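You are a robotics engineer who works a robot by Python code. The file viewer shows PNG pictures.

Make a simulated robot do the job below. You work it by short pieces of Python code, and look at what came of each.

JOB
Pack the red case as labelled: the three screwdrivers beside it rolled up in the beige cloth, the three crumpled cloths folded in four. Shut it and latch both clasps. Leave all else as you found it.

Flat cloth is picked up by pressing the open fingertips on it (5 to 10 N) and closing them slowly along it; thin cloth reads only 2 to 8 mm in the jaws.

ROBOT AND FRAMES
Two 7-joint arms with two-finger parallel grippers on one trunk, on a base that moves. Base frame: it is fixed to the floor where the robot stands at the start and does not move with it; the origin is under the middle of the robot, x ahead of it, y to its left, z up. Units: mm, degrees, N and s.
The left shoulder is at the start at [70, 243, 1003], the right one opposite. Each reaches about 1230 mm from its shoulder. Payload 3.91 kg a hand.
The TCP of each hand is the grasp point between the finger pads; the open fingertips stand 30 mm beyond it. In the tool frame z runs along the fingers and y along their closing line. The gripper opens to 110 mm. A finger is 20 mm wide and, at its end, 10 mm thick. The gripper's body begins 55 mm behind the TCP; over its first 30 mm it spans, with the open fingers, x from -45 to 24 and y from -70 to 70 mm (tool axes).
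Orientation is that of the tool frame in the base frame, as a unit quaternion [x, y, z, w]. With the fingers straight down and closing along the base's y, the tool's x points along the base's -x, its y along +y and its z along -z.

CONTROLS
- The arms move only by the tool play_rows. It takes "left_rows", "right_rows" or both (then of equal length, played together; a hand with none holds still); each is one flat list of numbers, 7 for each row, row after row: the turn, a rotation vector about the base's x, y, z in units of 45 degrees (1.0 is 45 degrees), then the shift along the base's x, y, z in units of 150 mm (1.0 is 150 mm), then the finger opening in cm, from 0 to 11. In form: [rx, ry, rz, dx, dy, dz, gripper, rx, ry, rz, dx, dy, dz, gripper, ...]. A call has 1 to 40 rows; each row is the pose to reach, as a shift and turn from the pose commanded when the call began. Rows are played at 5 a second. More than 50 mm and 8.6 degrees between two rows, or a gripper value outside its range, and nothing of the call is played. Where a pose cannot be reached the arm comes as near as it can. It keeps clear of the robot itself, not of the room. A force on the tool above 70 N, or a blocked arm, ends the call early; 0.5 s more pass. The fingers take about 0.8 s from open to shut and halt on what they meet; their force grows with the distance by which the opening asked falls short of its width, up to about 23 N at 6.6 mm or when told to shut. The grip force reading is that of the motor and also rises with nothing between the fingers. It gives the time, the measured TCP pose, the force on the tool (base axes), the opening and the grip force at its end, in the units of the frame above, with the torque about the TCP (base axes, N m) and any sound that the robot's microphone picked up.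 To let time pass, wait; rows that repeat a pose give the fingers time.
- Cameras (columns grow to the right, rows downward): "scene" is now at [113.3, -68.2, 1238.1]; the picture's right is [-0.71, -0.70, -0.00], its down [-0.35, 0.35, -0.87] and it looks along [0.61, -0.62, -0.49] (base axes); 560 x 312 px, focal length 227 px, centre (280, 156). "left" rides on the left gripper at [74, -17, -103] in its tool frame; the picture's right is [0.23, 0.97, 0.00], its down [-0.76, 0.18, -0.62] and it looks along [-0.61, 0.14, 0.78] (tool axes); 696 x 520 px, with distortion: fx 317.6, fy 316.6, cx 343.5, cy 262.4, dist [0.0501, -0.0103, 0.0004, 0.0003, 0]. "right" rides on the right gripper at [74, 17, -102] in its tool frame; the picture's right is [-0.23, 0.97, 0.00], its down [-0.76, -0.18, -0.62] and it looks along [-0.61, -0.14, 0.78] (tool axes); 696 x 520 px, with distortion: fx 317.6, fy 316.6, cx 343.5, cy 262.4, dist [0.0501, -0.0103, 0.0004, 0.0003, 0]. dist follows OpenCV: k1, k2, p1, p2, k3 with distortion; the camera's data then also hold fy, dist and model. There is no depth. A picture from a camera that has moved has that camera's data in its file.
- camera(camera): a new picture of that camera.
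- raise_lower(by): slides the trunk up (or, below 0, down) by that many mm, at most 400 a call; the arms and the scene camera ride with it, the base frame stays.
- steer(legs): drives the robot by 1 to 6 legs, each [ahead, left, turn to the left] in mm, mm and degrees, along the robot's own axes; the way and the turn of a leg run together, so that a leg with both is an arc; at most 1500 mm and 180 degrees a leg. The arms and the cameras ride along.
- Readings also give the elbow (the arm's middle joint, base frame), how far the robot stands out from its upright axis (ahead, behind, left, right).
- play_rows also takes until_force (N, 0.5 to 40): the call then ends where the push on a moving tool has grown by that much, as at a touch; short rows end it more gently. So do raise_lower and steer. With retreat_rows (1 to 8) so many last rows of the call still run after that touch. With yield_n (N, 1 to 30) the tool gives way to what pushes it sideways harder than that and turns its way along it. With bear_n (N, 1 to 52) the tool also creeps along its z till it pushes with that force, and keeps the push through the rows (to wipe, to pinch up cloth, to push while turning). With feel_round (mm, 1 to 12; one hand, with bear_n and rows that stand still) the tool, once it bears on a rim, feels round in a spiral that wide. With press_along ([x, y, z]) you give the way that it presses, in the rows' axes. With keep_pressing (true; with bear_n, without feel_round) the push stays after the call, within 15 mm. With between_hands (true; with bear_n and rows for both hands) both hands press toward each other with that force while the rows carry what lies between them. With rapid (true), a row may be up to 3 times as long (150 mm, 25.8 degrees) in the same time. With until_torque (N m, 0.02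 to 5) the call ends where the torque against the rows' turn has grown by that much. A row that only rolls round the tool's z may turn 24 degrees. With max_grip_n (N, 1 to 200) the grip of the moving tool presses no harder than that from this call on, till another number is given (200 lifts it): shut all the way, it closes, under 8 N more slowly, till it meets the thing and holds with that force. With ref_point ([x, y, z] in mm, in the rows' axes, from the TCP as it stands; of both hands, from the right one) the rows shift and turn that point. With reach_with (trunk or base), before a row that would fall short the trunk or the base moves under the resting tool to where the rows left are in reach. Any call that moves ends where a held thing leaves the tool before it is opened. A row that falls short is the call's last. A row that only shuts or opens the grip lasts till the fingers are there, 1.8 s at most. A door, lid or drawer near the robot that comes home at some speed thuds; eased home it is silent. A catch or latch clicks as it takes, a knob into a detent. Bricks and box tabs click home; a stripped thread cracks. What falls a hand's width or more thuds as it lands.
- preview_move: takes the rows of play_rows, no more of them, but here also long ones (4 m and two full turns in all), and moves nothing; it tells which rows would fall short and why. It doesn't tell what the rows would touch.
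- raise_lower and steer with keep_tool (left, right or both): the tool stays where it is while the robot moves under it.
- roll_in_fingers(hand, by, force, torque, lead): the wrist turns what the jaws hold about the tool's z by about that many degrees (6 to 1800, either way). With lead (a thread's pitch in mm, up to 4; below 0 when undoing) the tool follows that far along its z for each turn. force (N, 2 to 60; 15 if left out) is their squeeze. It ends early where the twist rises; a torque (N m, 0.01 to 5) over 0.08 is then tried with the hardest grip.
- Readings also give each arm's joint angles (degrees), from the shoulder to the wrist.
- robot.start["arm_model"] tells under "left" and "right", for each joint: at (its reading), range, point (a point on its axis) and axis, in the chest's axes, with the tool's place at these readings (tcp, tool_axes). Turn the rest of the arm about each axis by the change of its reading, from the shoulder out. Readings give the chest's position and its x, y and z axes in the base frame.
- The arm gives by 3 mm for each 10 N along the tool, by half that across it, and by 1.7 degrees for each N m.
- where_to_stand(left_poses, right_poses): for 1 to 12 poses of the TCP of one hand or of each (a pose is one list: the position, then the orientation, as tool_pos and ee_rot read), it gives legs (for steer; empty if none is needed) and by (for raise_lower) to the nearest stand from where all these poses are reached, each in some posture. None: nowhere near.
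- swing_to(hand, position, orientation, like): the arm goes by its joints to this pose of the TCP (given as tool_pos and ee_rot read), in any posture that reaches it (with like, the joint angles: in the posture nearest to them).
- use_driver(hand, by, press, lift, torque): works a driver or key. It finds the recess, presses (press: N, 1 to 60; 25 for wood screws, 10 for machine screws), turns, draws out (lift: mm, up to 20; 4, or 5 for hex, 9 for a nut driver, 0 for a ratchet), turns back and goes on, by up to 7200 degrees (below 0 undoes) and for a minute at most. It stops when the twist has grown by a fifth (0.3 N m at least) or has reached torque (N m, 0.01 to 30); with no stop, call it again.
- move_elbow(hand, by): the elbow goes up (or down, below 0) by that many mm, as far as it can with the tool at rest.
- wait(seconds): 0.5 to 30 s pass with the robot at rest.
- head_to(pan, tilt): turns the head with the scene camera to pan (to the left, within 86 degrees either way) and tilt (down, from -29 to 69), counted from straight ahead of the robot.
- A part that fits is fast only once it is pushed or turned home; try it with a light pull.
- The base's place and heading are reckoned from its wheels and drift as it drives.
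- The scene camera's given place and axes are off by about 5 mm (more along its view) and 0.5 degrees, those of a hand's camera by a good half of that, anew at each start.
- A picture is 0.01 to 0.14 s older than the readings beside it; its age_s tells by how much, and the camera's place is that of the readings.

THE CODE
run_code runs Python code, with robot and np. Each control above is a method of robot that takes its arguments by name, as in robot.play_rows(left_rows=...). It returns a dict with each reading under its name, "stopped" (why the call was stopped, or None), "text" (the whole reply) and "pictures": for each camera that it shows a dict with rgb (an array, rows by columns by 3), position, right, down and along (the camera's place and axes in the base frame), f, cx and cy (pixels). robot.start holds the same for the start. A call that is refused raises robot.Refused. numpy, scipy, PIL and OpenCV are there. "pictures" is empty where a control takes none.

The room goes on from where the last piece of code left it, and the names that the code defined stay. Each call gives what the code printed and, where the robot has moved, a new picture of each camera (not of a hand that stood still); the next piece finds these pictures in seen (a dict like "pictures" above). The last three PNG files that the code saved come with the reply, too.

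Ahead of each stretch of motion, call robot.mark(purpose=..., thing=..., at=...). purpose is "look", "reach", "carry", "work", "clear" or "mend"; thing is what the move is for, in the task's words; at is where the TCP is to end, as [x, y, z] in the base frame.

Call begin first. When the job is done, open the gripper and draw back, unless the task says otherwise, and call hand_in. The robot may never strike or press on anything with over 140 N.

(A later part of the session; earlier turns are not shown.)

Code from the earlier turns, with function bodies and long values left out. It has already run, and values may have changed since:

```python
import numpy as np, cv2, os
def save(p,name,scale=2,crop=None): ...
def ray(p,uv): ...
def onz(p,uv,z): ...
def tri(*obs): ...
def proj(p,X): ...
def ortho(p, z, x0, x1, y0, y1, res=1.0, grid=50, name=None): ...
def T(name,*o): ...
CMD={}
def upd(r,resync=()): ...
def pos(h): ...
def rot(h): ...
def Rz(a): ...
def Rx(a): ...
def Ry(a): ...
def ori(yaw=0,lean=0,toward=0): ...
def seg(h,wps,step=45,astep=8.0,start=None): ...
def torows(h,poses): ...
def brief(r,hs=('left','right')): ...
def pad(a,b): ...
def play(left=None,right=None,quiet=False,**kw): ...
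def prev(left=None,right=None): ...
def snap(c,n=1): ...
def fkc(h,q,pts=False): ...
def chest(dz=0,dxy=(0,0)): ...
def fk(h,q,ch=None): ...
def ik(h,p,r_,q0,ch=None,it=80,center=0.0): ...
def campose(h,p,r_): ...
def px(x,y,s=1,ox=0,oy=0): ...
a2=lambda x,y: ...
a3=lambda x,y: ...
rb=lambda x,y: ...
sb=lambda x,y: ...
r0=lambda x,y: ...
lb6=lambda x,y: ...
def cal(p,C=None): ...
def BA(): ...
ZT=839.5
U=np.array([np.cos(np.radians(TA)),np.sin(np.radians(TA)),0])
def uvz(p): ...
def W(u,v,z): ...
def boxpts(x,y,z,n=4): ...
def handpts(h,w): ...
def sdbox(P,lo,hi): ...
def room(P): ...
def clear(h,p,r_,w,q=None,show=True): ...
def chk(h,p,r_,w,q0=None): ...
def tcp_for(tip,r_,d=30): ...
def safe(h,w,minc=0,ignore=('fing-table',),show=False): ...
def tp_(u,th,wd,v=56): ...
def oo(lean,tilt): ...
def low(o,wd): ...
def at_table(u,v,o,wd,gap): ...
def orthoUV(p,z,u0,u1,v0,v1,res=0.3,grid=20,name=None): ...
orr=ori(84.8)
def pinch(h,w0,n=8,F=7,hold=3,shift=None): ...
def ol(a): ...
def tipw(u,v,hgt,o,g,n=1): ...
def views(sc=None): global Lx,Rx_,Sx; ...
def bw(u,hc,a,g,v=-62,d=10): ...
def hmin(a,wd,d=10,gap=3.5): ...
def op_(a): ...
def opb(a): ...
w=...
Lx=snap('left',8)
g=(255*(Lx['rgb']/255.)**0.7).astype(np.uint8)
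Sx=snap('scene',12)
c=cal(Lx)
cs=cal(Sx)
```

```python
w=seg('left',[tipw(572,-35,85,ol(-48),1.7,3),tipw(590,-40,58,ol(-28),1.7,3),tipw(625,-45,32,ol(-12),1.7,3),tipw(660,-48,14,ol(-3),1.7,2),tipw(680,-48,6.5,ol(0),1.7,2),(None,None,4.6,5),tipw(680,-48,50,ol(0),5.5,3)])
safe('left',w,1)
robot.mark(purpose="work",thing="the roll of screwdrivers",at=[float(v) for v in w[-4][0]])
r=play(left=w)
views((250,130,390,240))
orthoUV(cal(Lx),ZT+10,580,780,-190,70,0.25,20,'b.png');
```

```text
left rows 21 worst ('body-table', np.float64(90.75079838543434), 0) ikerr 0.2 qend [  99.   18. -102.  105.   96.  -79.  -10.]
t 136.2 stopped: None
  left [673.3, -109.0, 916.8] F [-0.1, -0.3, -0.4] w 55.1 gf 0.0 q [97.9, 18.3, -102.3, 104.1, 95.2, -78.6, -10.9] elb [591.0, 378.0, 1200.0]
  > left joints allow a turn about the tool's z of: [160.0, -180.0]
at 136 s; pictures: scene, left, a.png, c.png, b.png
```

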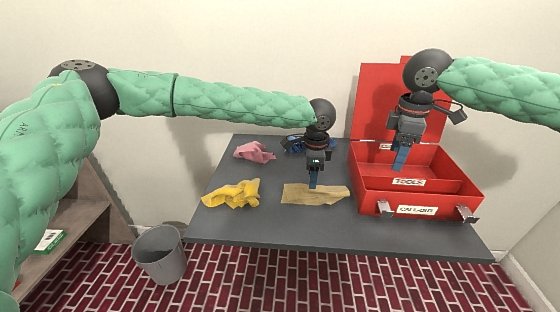

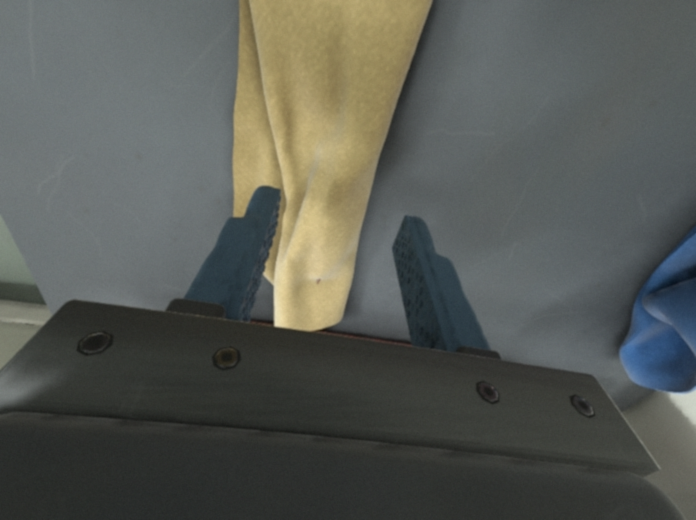

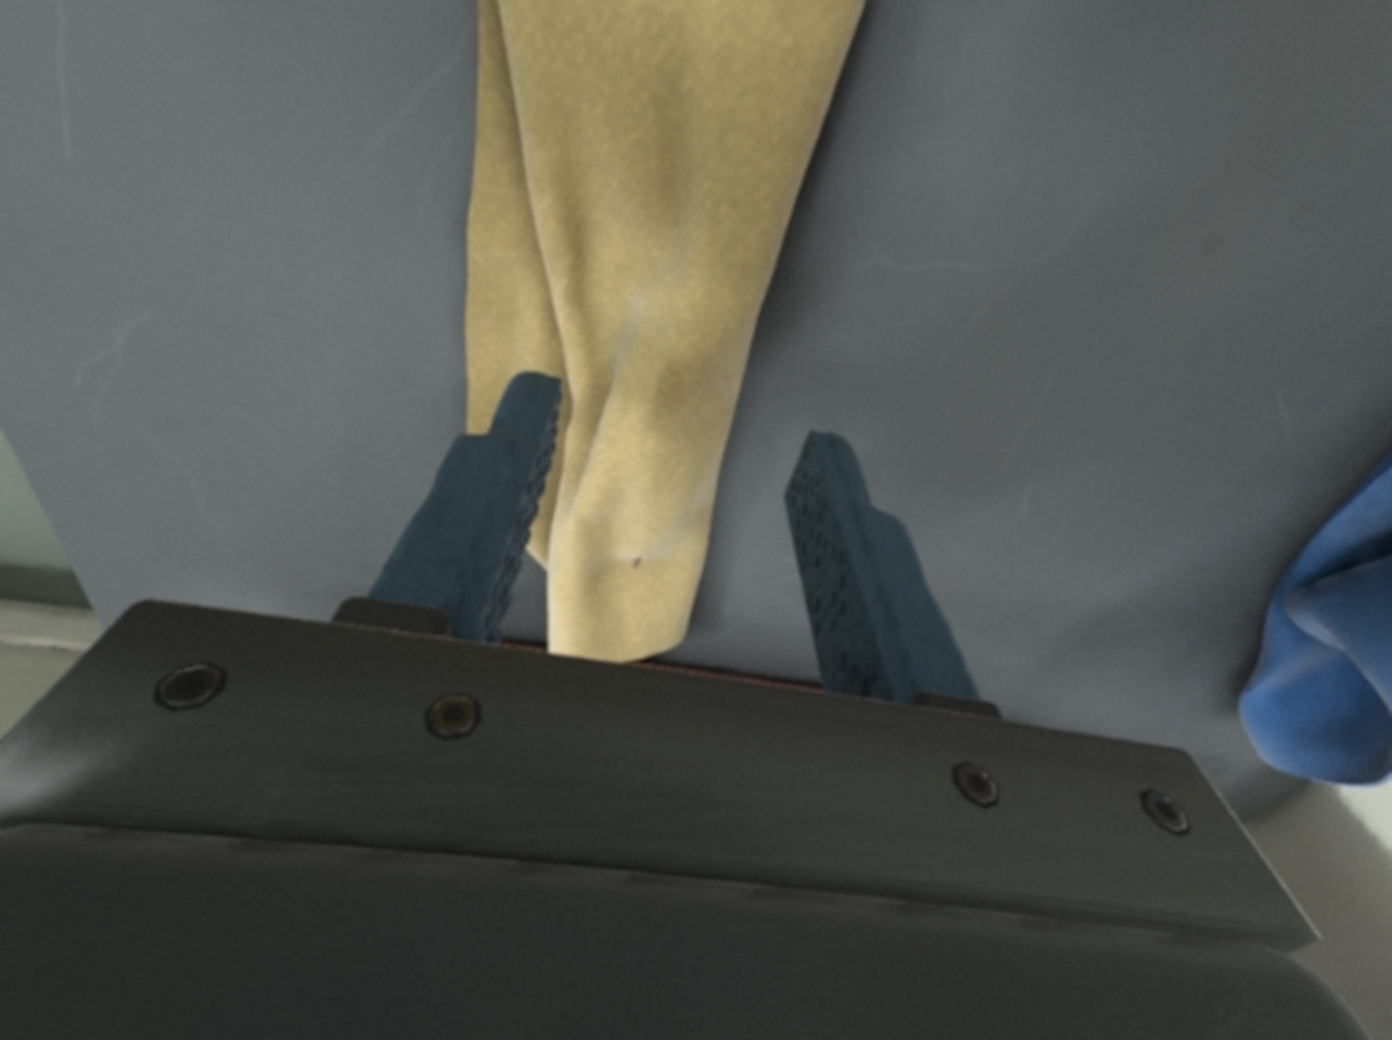

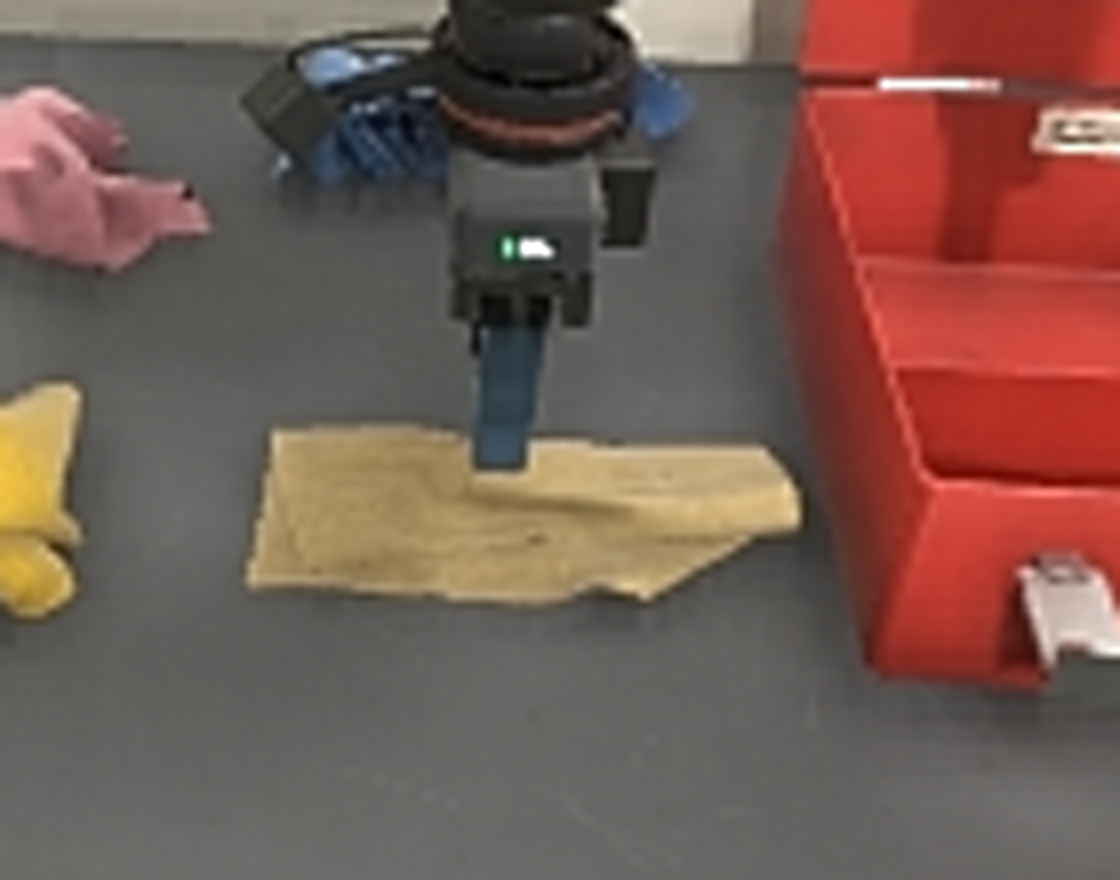

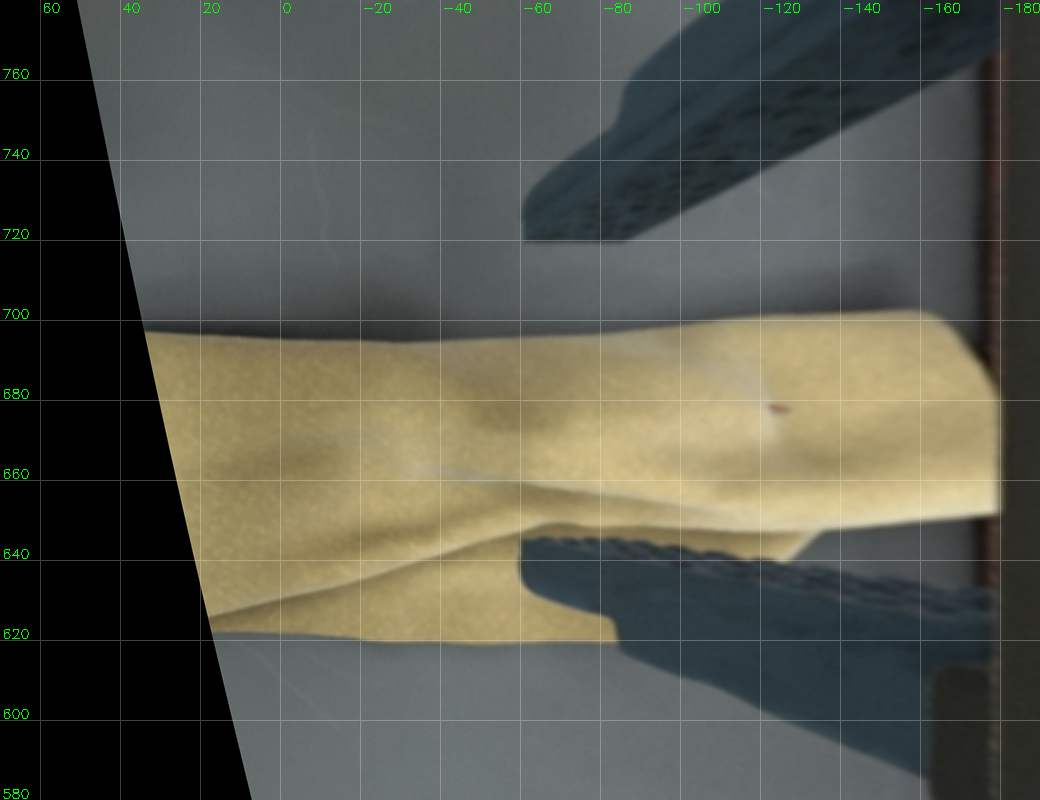

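```python
def stroke(u0,L,v=-60,g=1.2,F=2.5,approach=True):
    w=seg('left',[tipw(u0,v,30,ol(0),g,2),tipw(u0,v,22,ol(0),g,1)])
    r=play(left=w,quiet=True,max_grip_n=200)
    r=play(left=seg('left',[tipw(u0,v,9,ol(0),g,4)]),until_force=2.0,quiet=True)
    print('h',pos('left')[2]-30-ZT)
    p=CMD['left'][0]
    r=play(left=seg('left',[(p-U*L,ol(0),g,int(L/5))]),bear_n=F)
    print('h',pos('left')[2]-30-ZT)
robot.mark(purpose="work",thing="the roll of screwdrivers",at=[float(v) for v in W(612,-60,ZT+45)])
stroke(694,80)
views((250,140,390,250))
orthoUV(cal(Lx),ZT+10,540,740,-190,70,0.25,20,'b.png');
```

```text
t 138.5 stopped: stopped in row 4 (left hand): the force on the tool changed by as much as was asked; the commanded pose now lies on the row's line, as far along as the tool got
  left [686.6, -121.8, 882.8] F [-0.4, -0.1, 1.6] w 11.9 gf 0.1 q [94.9, 16.6, -103.1, 101.1, 92.9, -77.2, -11.9] elb [597.0, 362.0, 1177.0]
  > left joints allow a turn about the tool's z of: [160.0, -180.0]
  > stopped in row 4 (left hand): the force on the tool changed by as much as was asked; the commanded pose now lies on the row's line, as far along as the tool got
h 13.299999999999955
t 142.1 stopped: None
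  left [606.8, -114.7, 882.5] F [0.6, 0.0, 2.4] w 11.9 gf 0.5 q [95.1, 18.1, -103.0, 111.6, 90.1, -77.5, -2.2] elb [594.0, 376.0, 1178.0]
  > left joints allow a turn about the tool's z of: [170.0, -170.0]
h 13.0
at 142 s; pictures: scene, left, a.png, c.png, b.png
```

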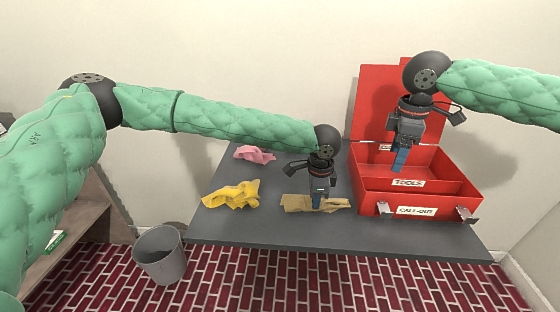

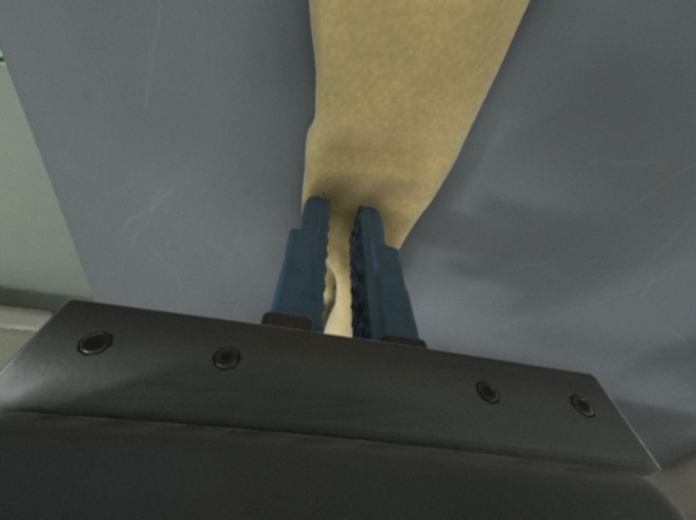

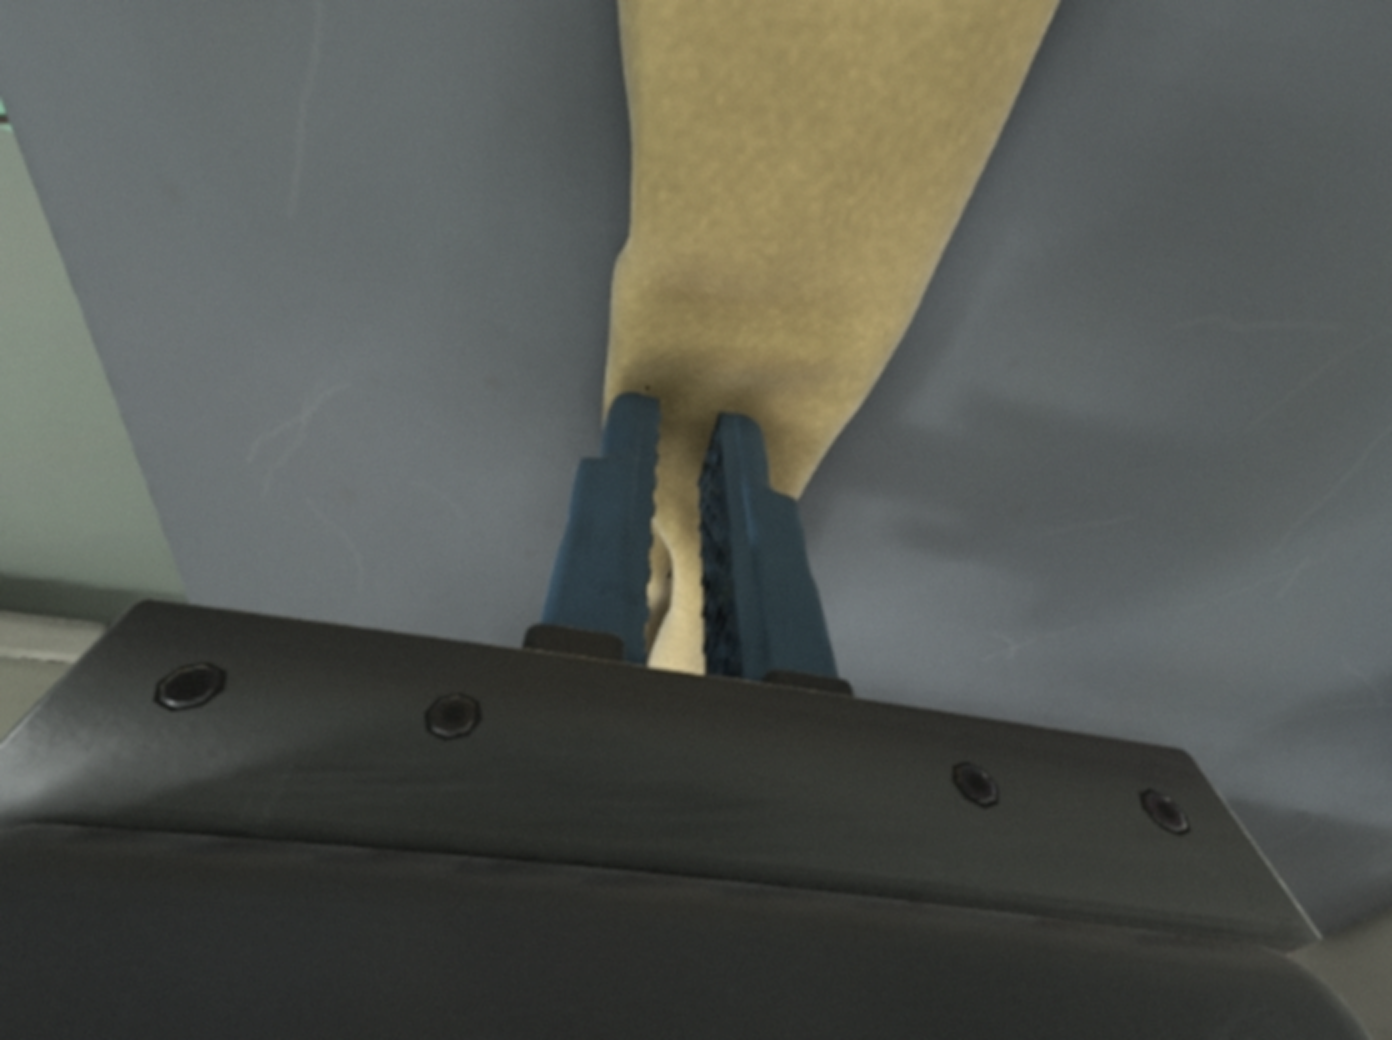

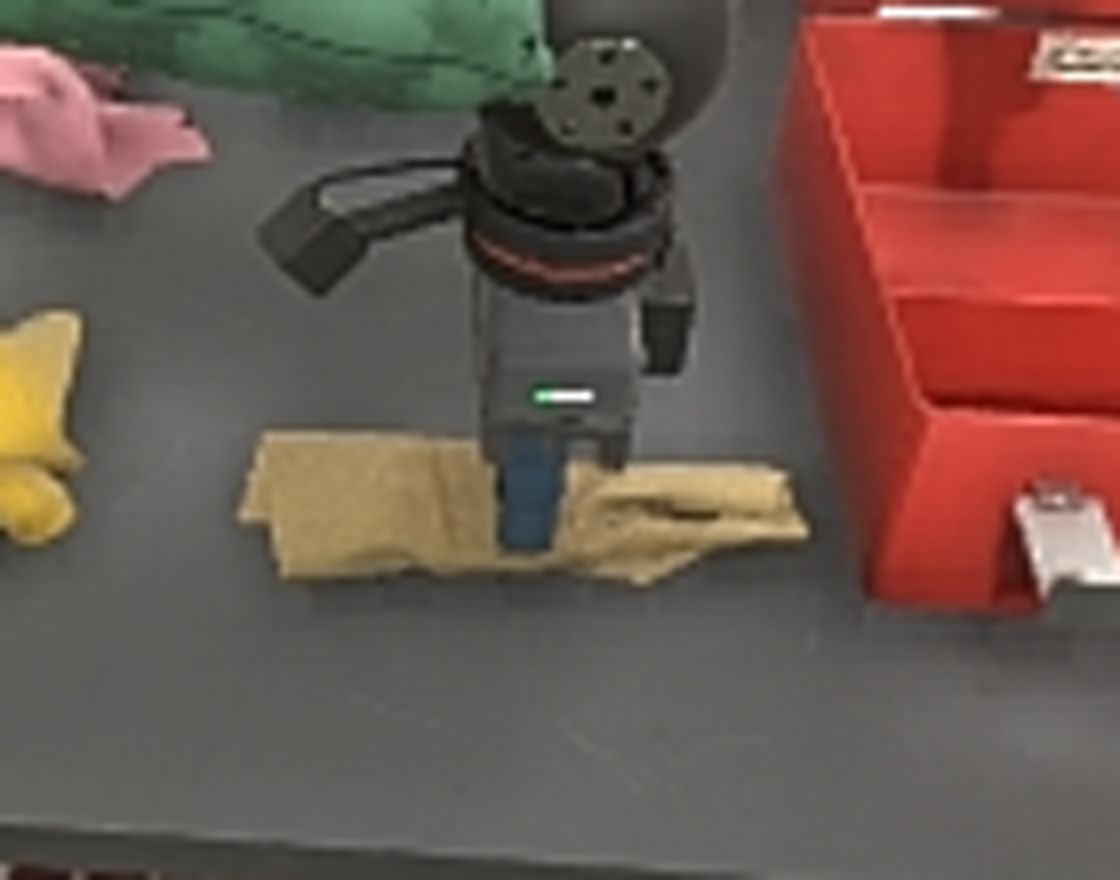

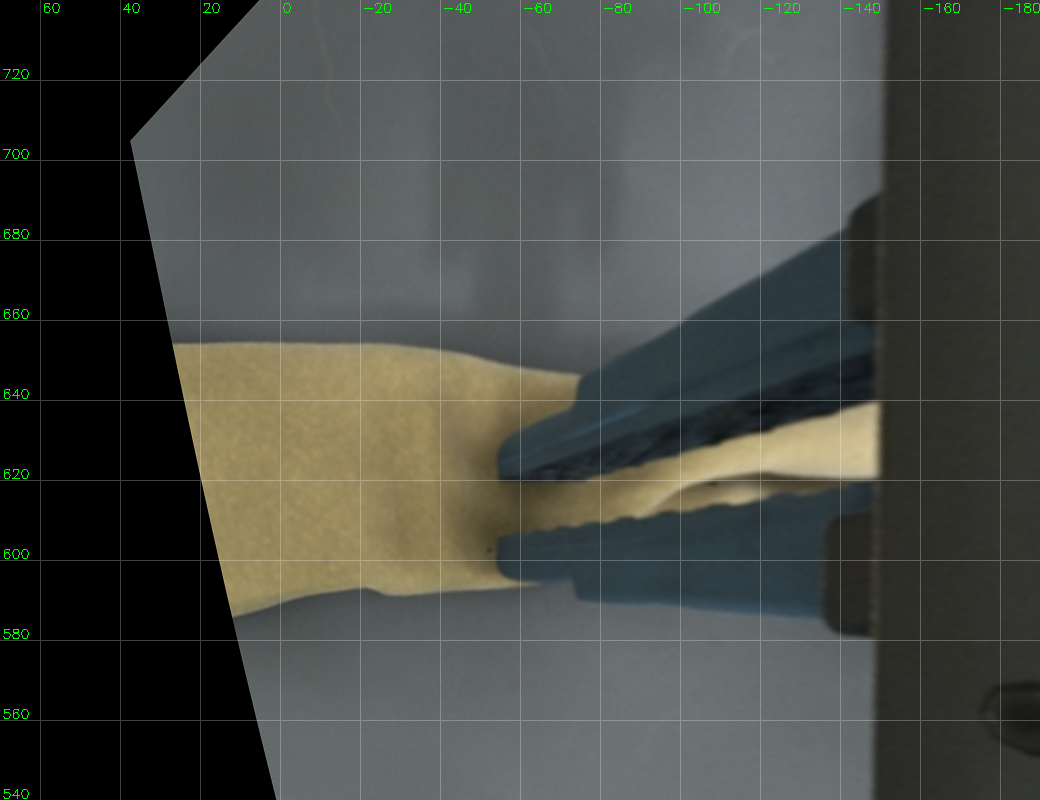

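```python
w=seg('left',[tipw(614,-62,30,ol(0),2.0,1),tipw(625,-110,75,ol(0),7,4)])
safe('left',w,1)
robot.mark(purpose="look",thing="the roll of screwdrivers",at=[float(v) for v in w[-1][0]])
r=play(left=w)
views((250,140,390,250))
Lx=snap('left',6);orthoUV(cal(Lx),ZT+10,560,700,-190,10,0.17,20,'b.png');
```

```text
left rows 5 worst ('body-case', np.float64(63.31715802213488), 3) ikerr 0.0 qend [ 98.  13. -99. 107.  96. -81.  -2.]
t 143.5 stopped: None
  left [612.2, -166.1, 944.0] F [-0.2, -0.2, -0.3] w 70.0 gf 0.0 q [97.6, 13.2, -98.6, 107.1, 95.2, -81.5, -2.3] elb [601.0, 331.0, 1205.0]
  > left joints allow a turn about the tool's z of: [170.0, -210.0]
at 143 s; pictures: scene, left, a.png, c.png, b.png
```

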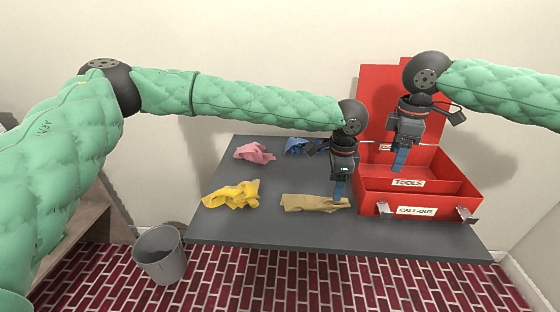

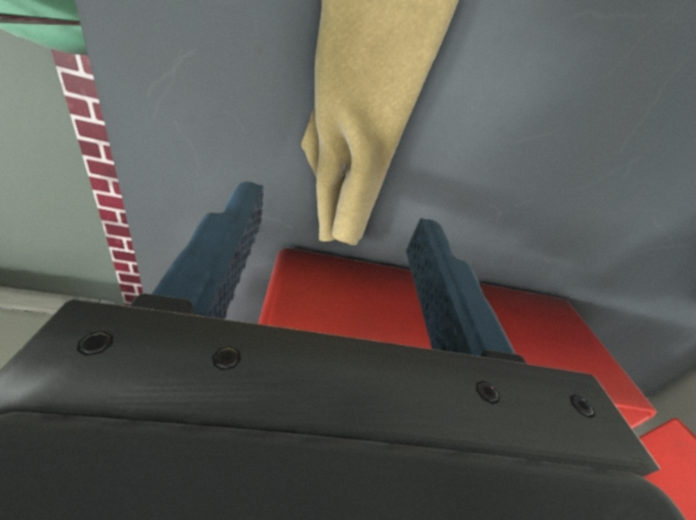

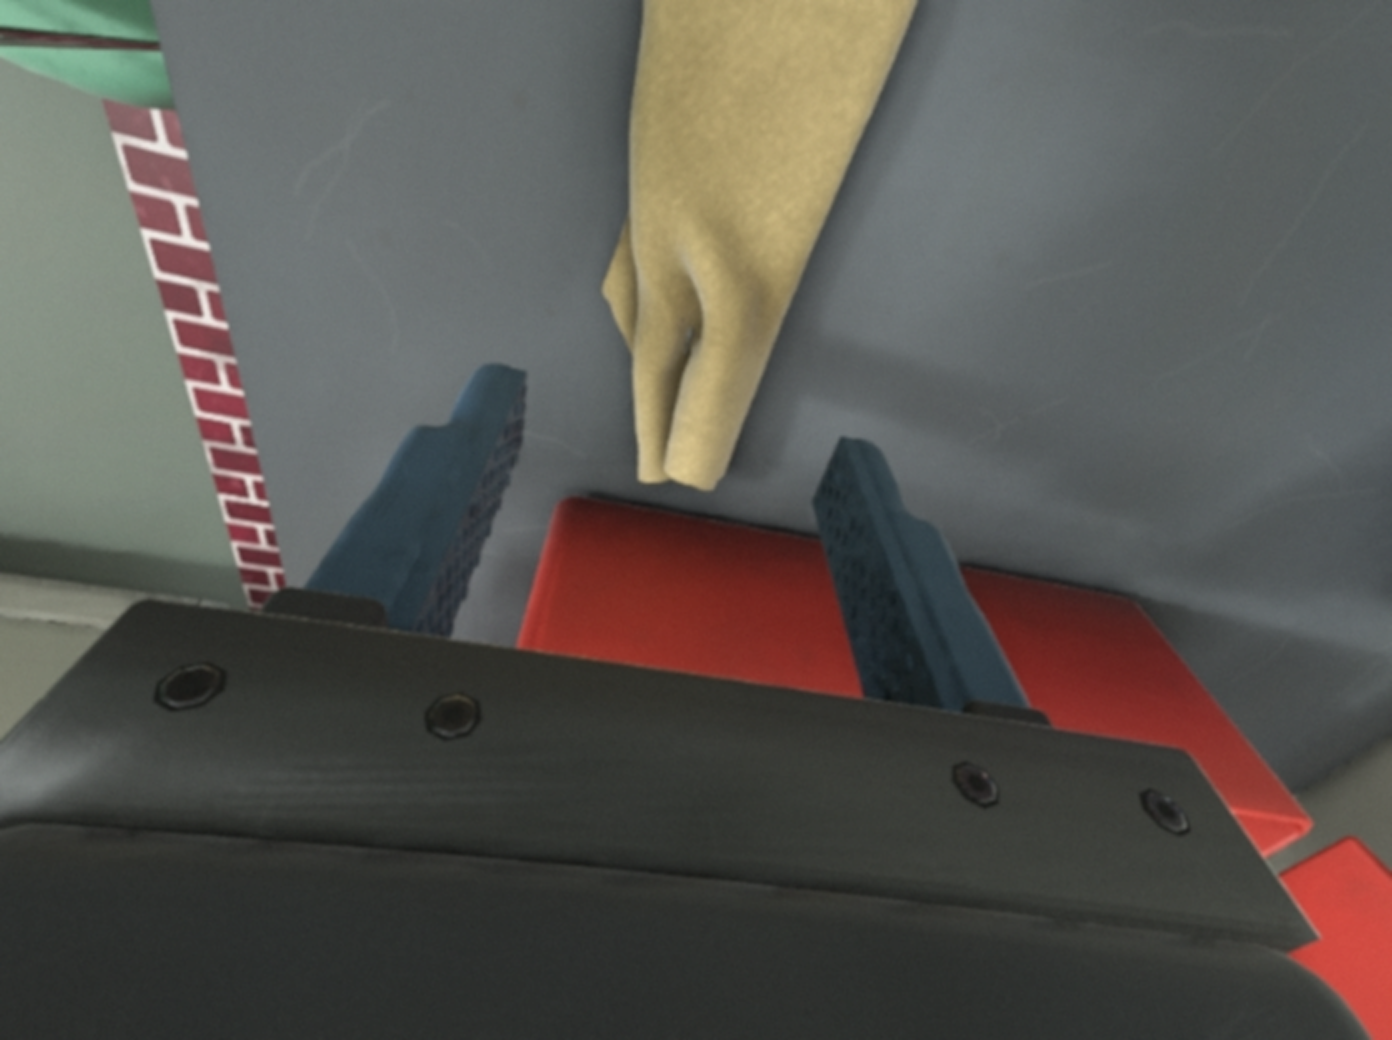

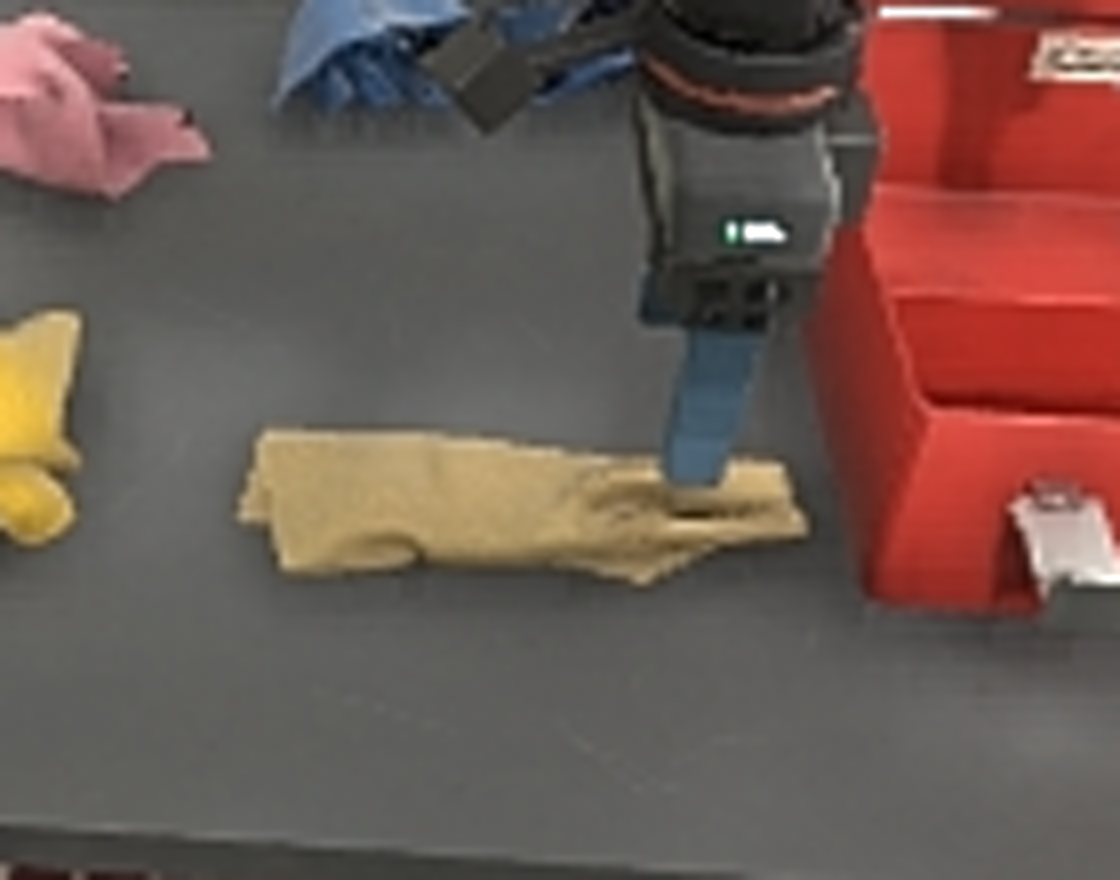

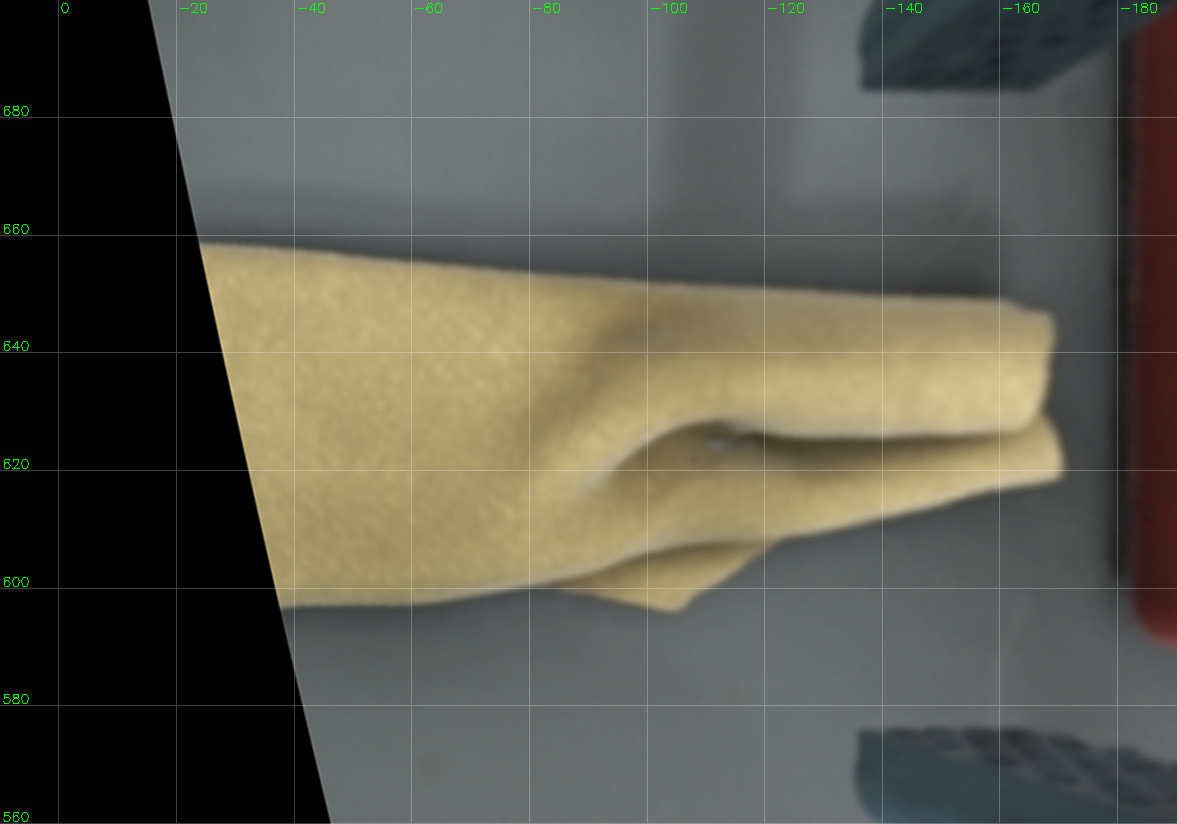

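```python
wl=seg('left',[(W(625,-20,1000),ori(-70),9),([625,110,1010],ori(-30),11),([620,135,1010],ori(-5),11)])
pr_=W(626,-60,ZT+30+45)
wr=seg('right',[(None,None,None,5),(W(630,-130,1020),orr,7.5),(W(626,-62,965),orr,7.5),(pr_,orr,7.5)],step=35)
safe('left',wl,5);safe('right',wr,5)
wl,wr=pad(wl,wr);print([round(float(np.linalg.norm(a[0]-b[0]))) for a,b in zip(wl,wr)])
robot.mark(purpose="reach",thing="the roll of screwdrivers",at=[float(v) for v in W(626,-60,ZT+34)])
r=play(left=wl,right=wr)
views((190,130,390,250))
Ly1=Lx;Sy1=Sx
```

```text
left rows 14 worst ('fing-case', np.float64(82.29966405637555), 0) ikerr 0.1 qend [ 107.   46. -102.  123.  100.  -84.   70.]
right rows 14 worst ('fing-case', np.float64(56.07265081273181), 7) ikerr 0.0 qend [ 88.  45. -92. 123.  87. -88.  -6.]
[182, 198, 215, 234, 264, 264, 265, 265, 266, 274, 259, 245, 256, 269]
t 147.4 stopped: None
  left [619.5, 135.2, 1009.1] F [-0.4, -0.2, -0.3] w 109.9 gf 0.2 q [107.6, 45.9, -103.0, 122.8, 100.4, -83.1, 69.9] elb [456.0, 606.0, 1249.0]
  right [618.1, -117.2, 914.1] F [0.2, 0.2, 0.1] w 76.2 gf 0.1 q [88.1, 44.9, -91.7, 122.9, 87.4, -88.0, -6.2] elb [479.0, -598.0, 1121.0]
  > left joints allow a turn about the tool's z of: [240.0, -100.0]
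  > right joints allow a turn about the tool's z of: [180.0, -160.0]
at 147 s; pictures: scene, right, left, a.png, b.png, c.png
```

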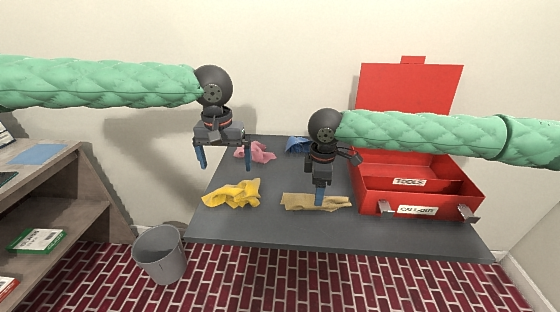

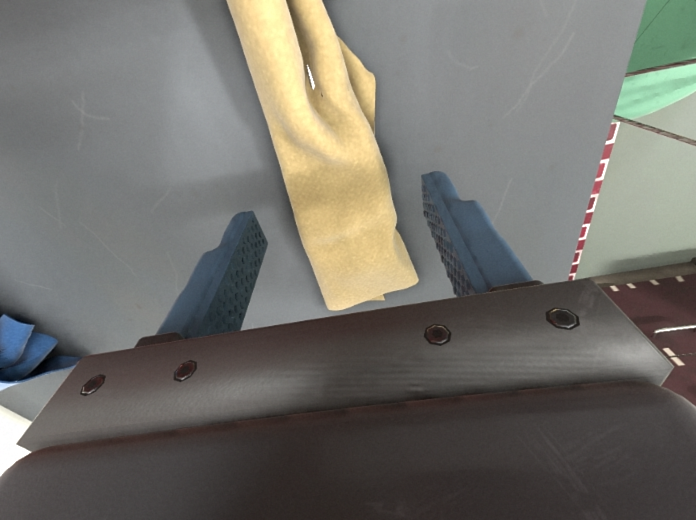

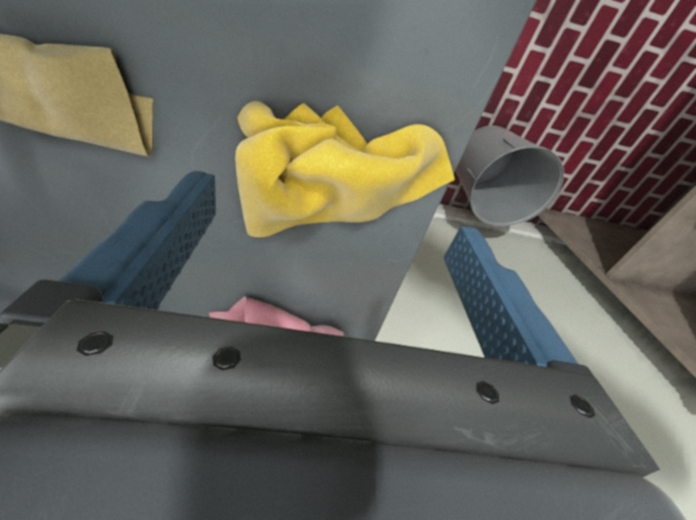

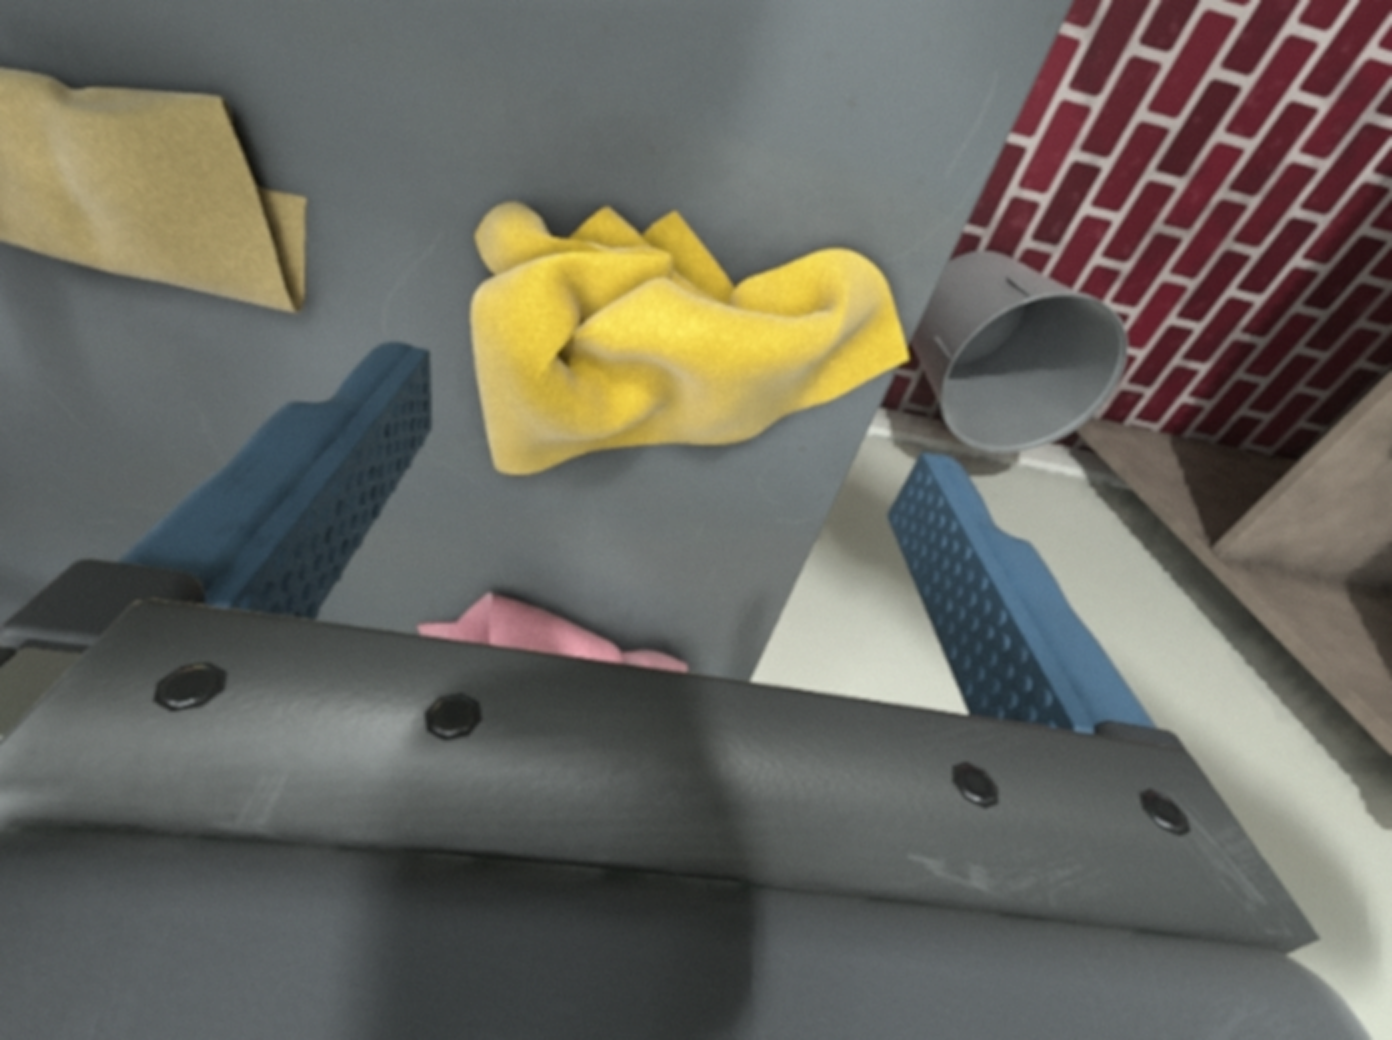

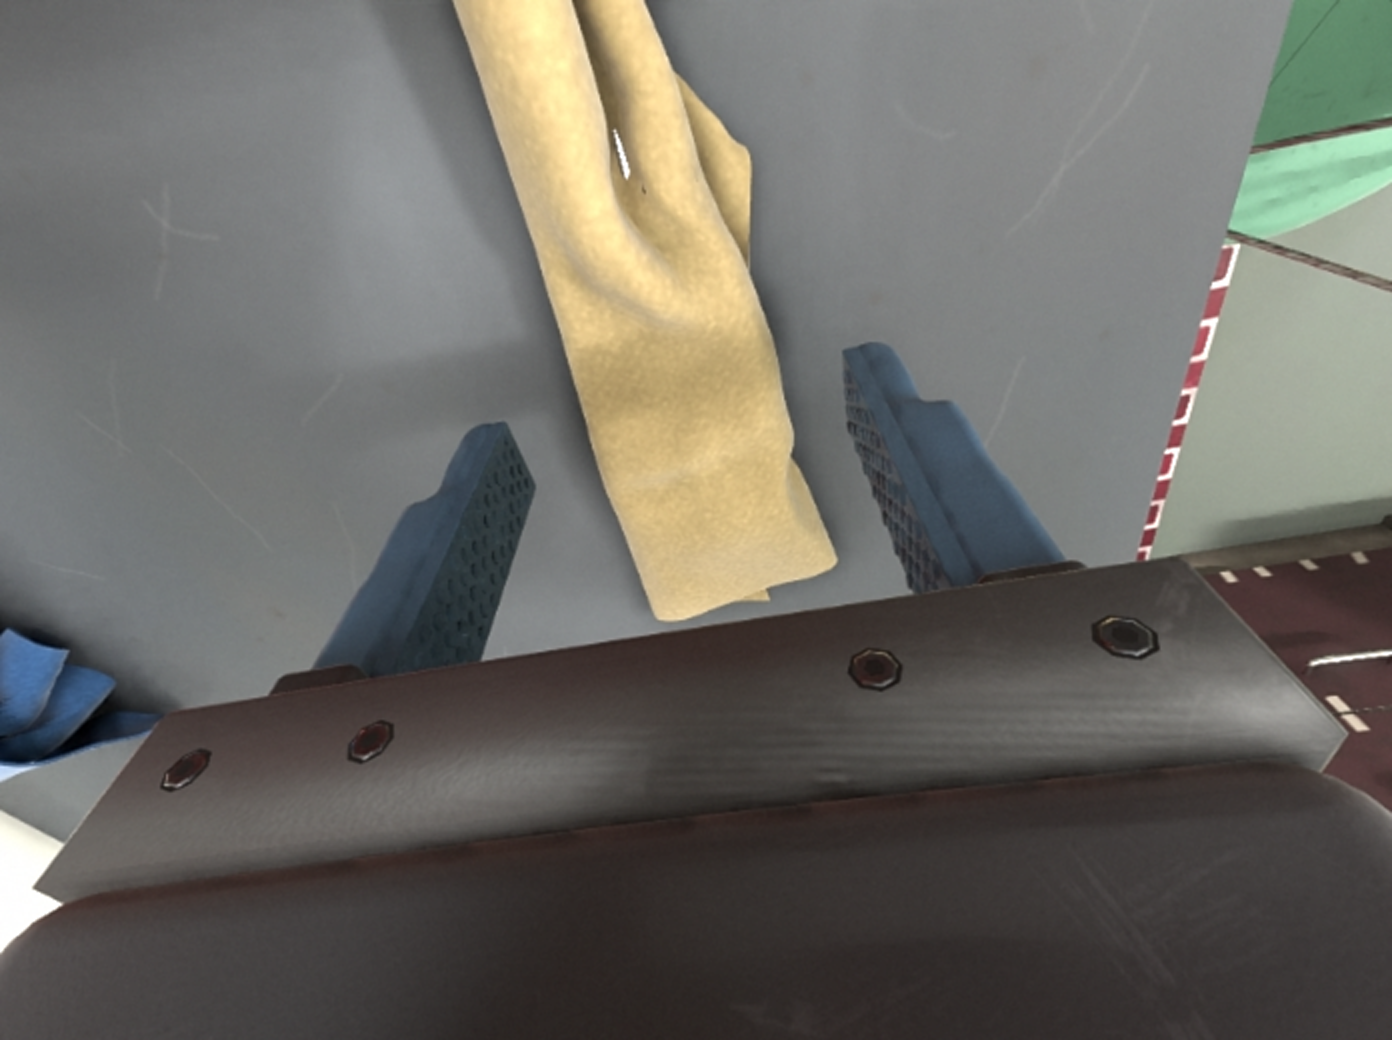

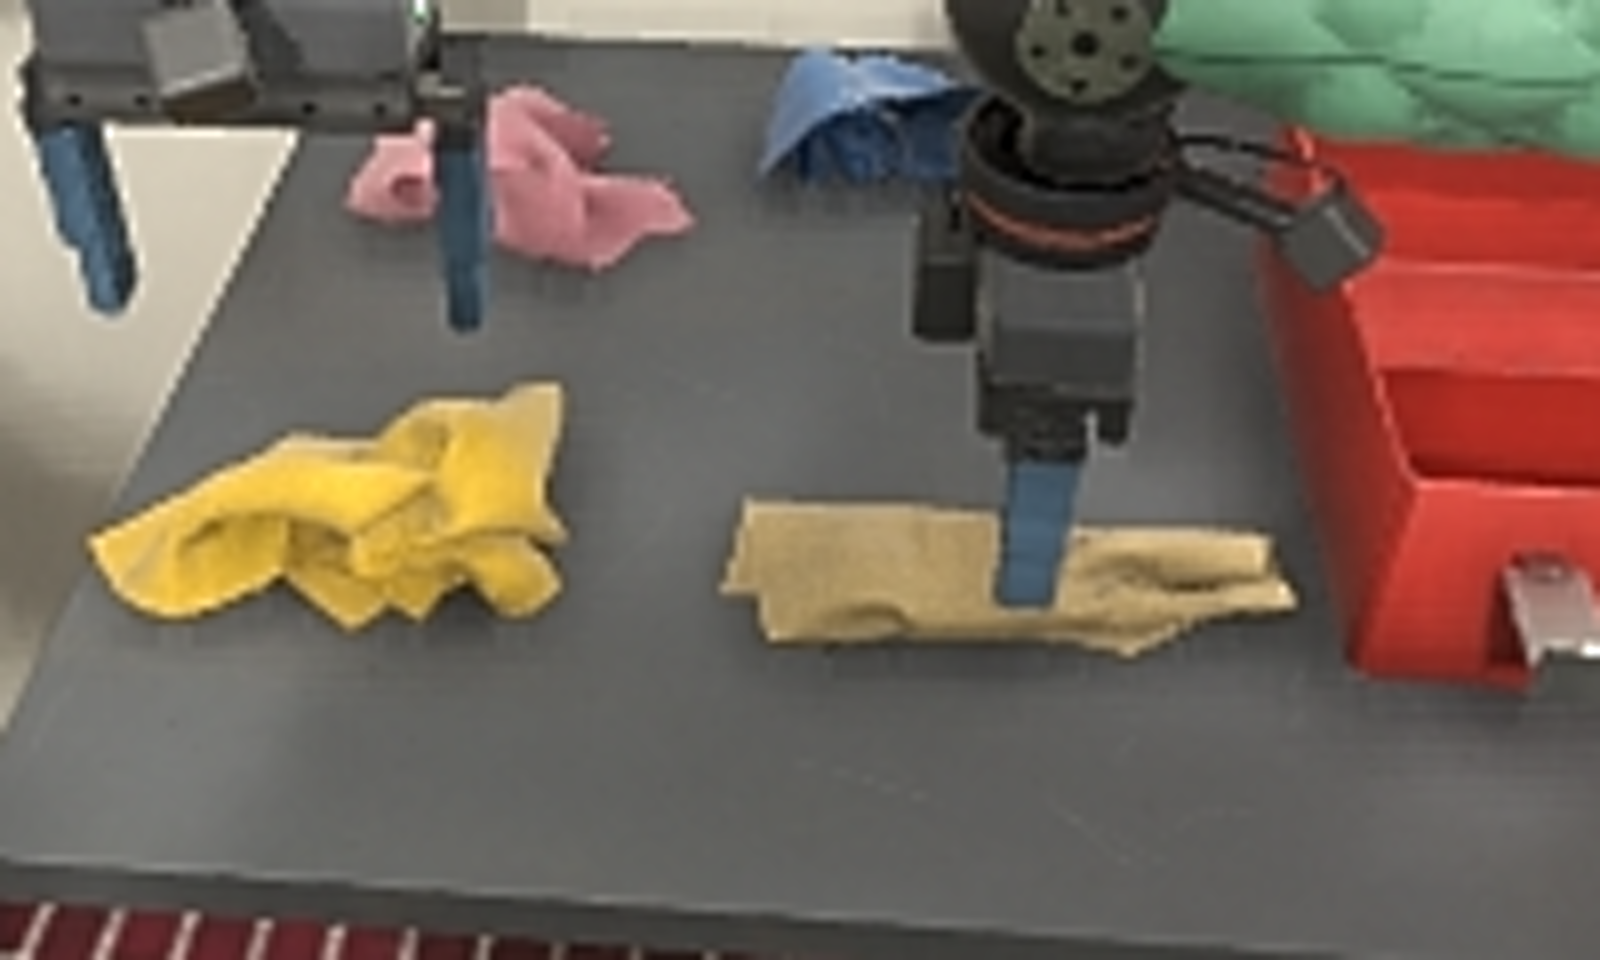

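```python
def tipr(u,v,hgt,g,n=1,o=None): 
    o=o or orr;return (tcp_for(W(u,v,ZT+hgt),o),o,g,n)
w=seg('right',[tipr(626,-58,15,7.4,2),tipr(626,-58,2.0,7.4,2),tipr(626,-58,2.0,2.5,8),(None,None,1.9,4)])
safe('right',w,1)
r=play(right=w,max_grip_n=11)
Rx_=snap('right',2);save(Rx_,'a.png',2)
```

```text
right rows 16 worst ('cam-case', np.float64(32.407560846197605), 3) ikerr 0.3 qend [ 86.  45. -94. 123.  84. -86.  -6.]
t 157.6 stopped: None
  right [617.7, -115.8, 872.1] F [0.2, 0.2, 0.7] w 18.2 gf 1.6 q [85.5, 44.5, -93.9, 122.3, 83.8, -85.8, -6.6] elb [480.0, -595.0, 1102.0]
  > right joints allow a turn about the tool's z of: [180.0, -160.0]
at 158 s; pictures: scene, right, a.png
```

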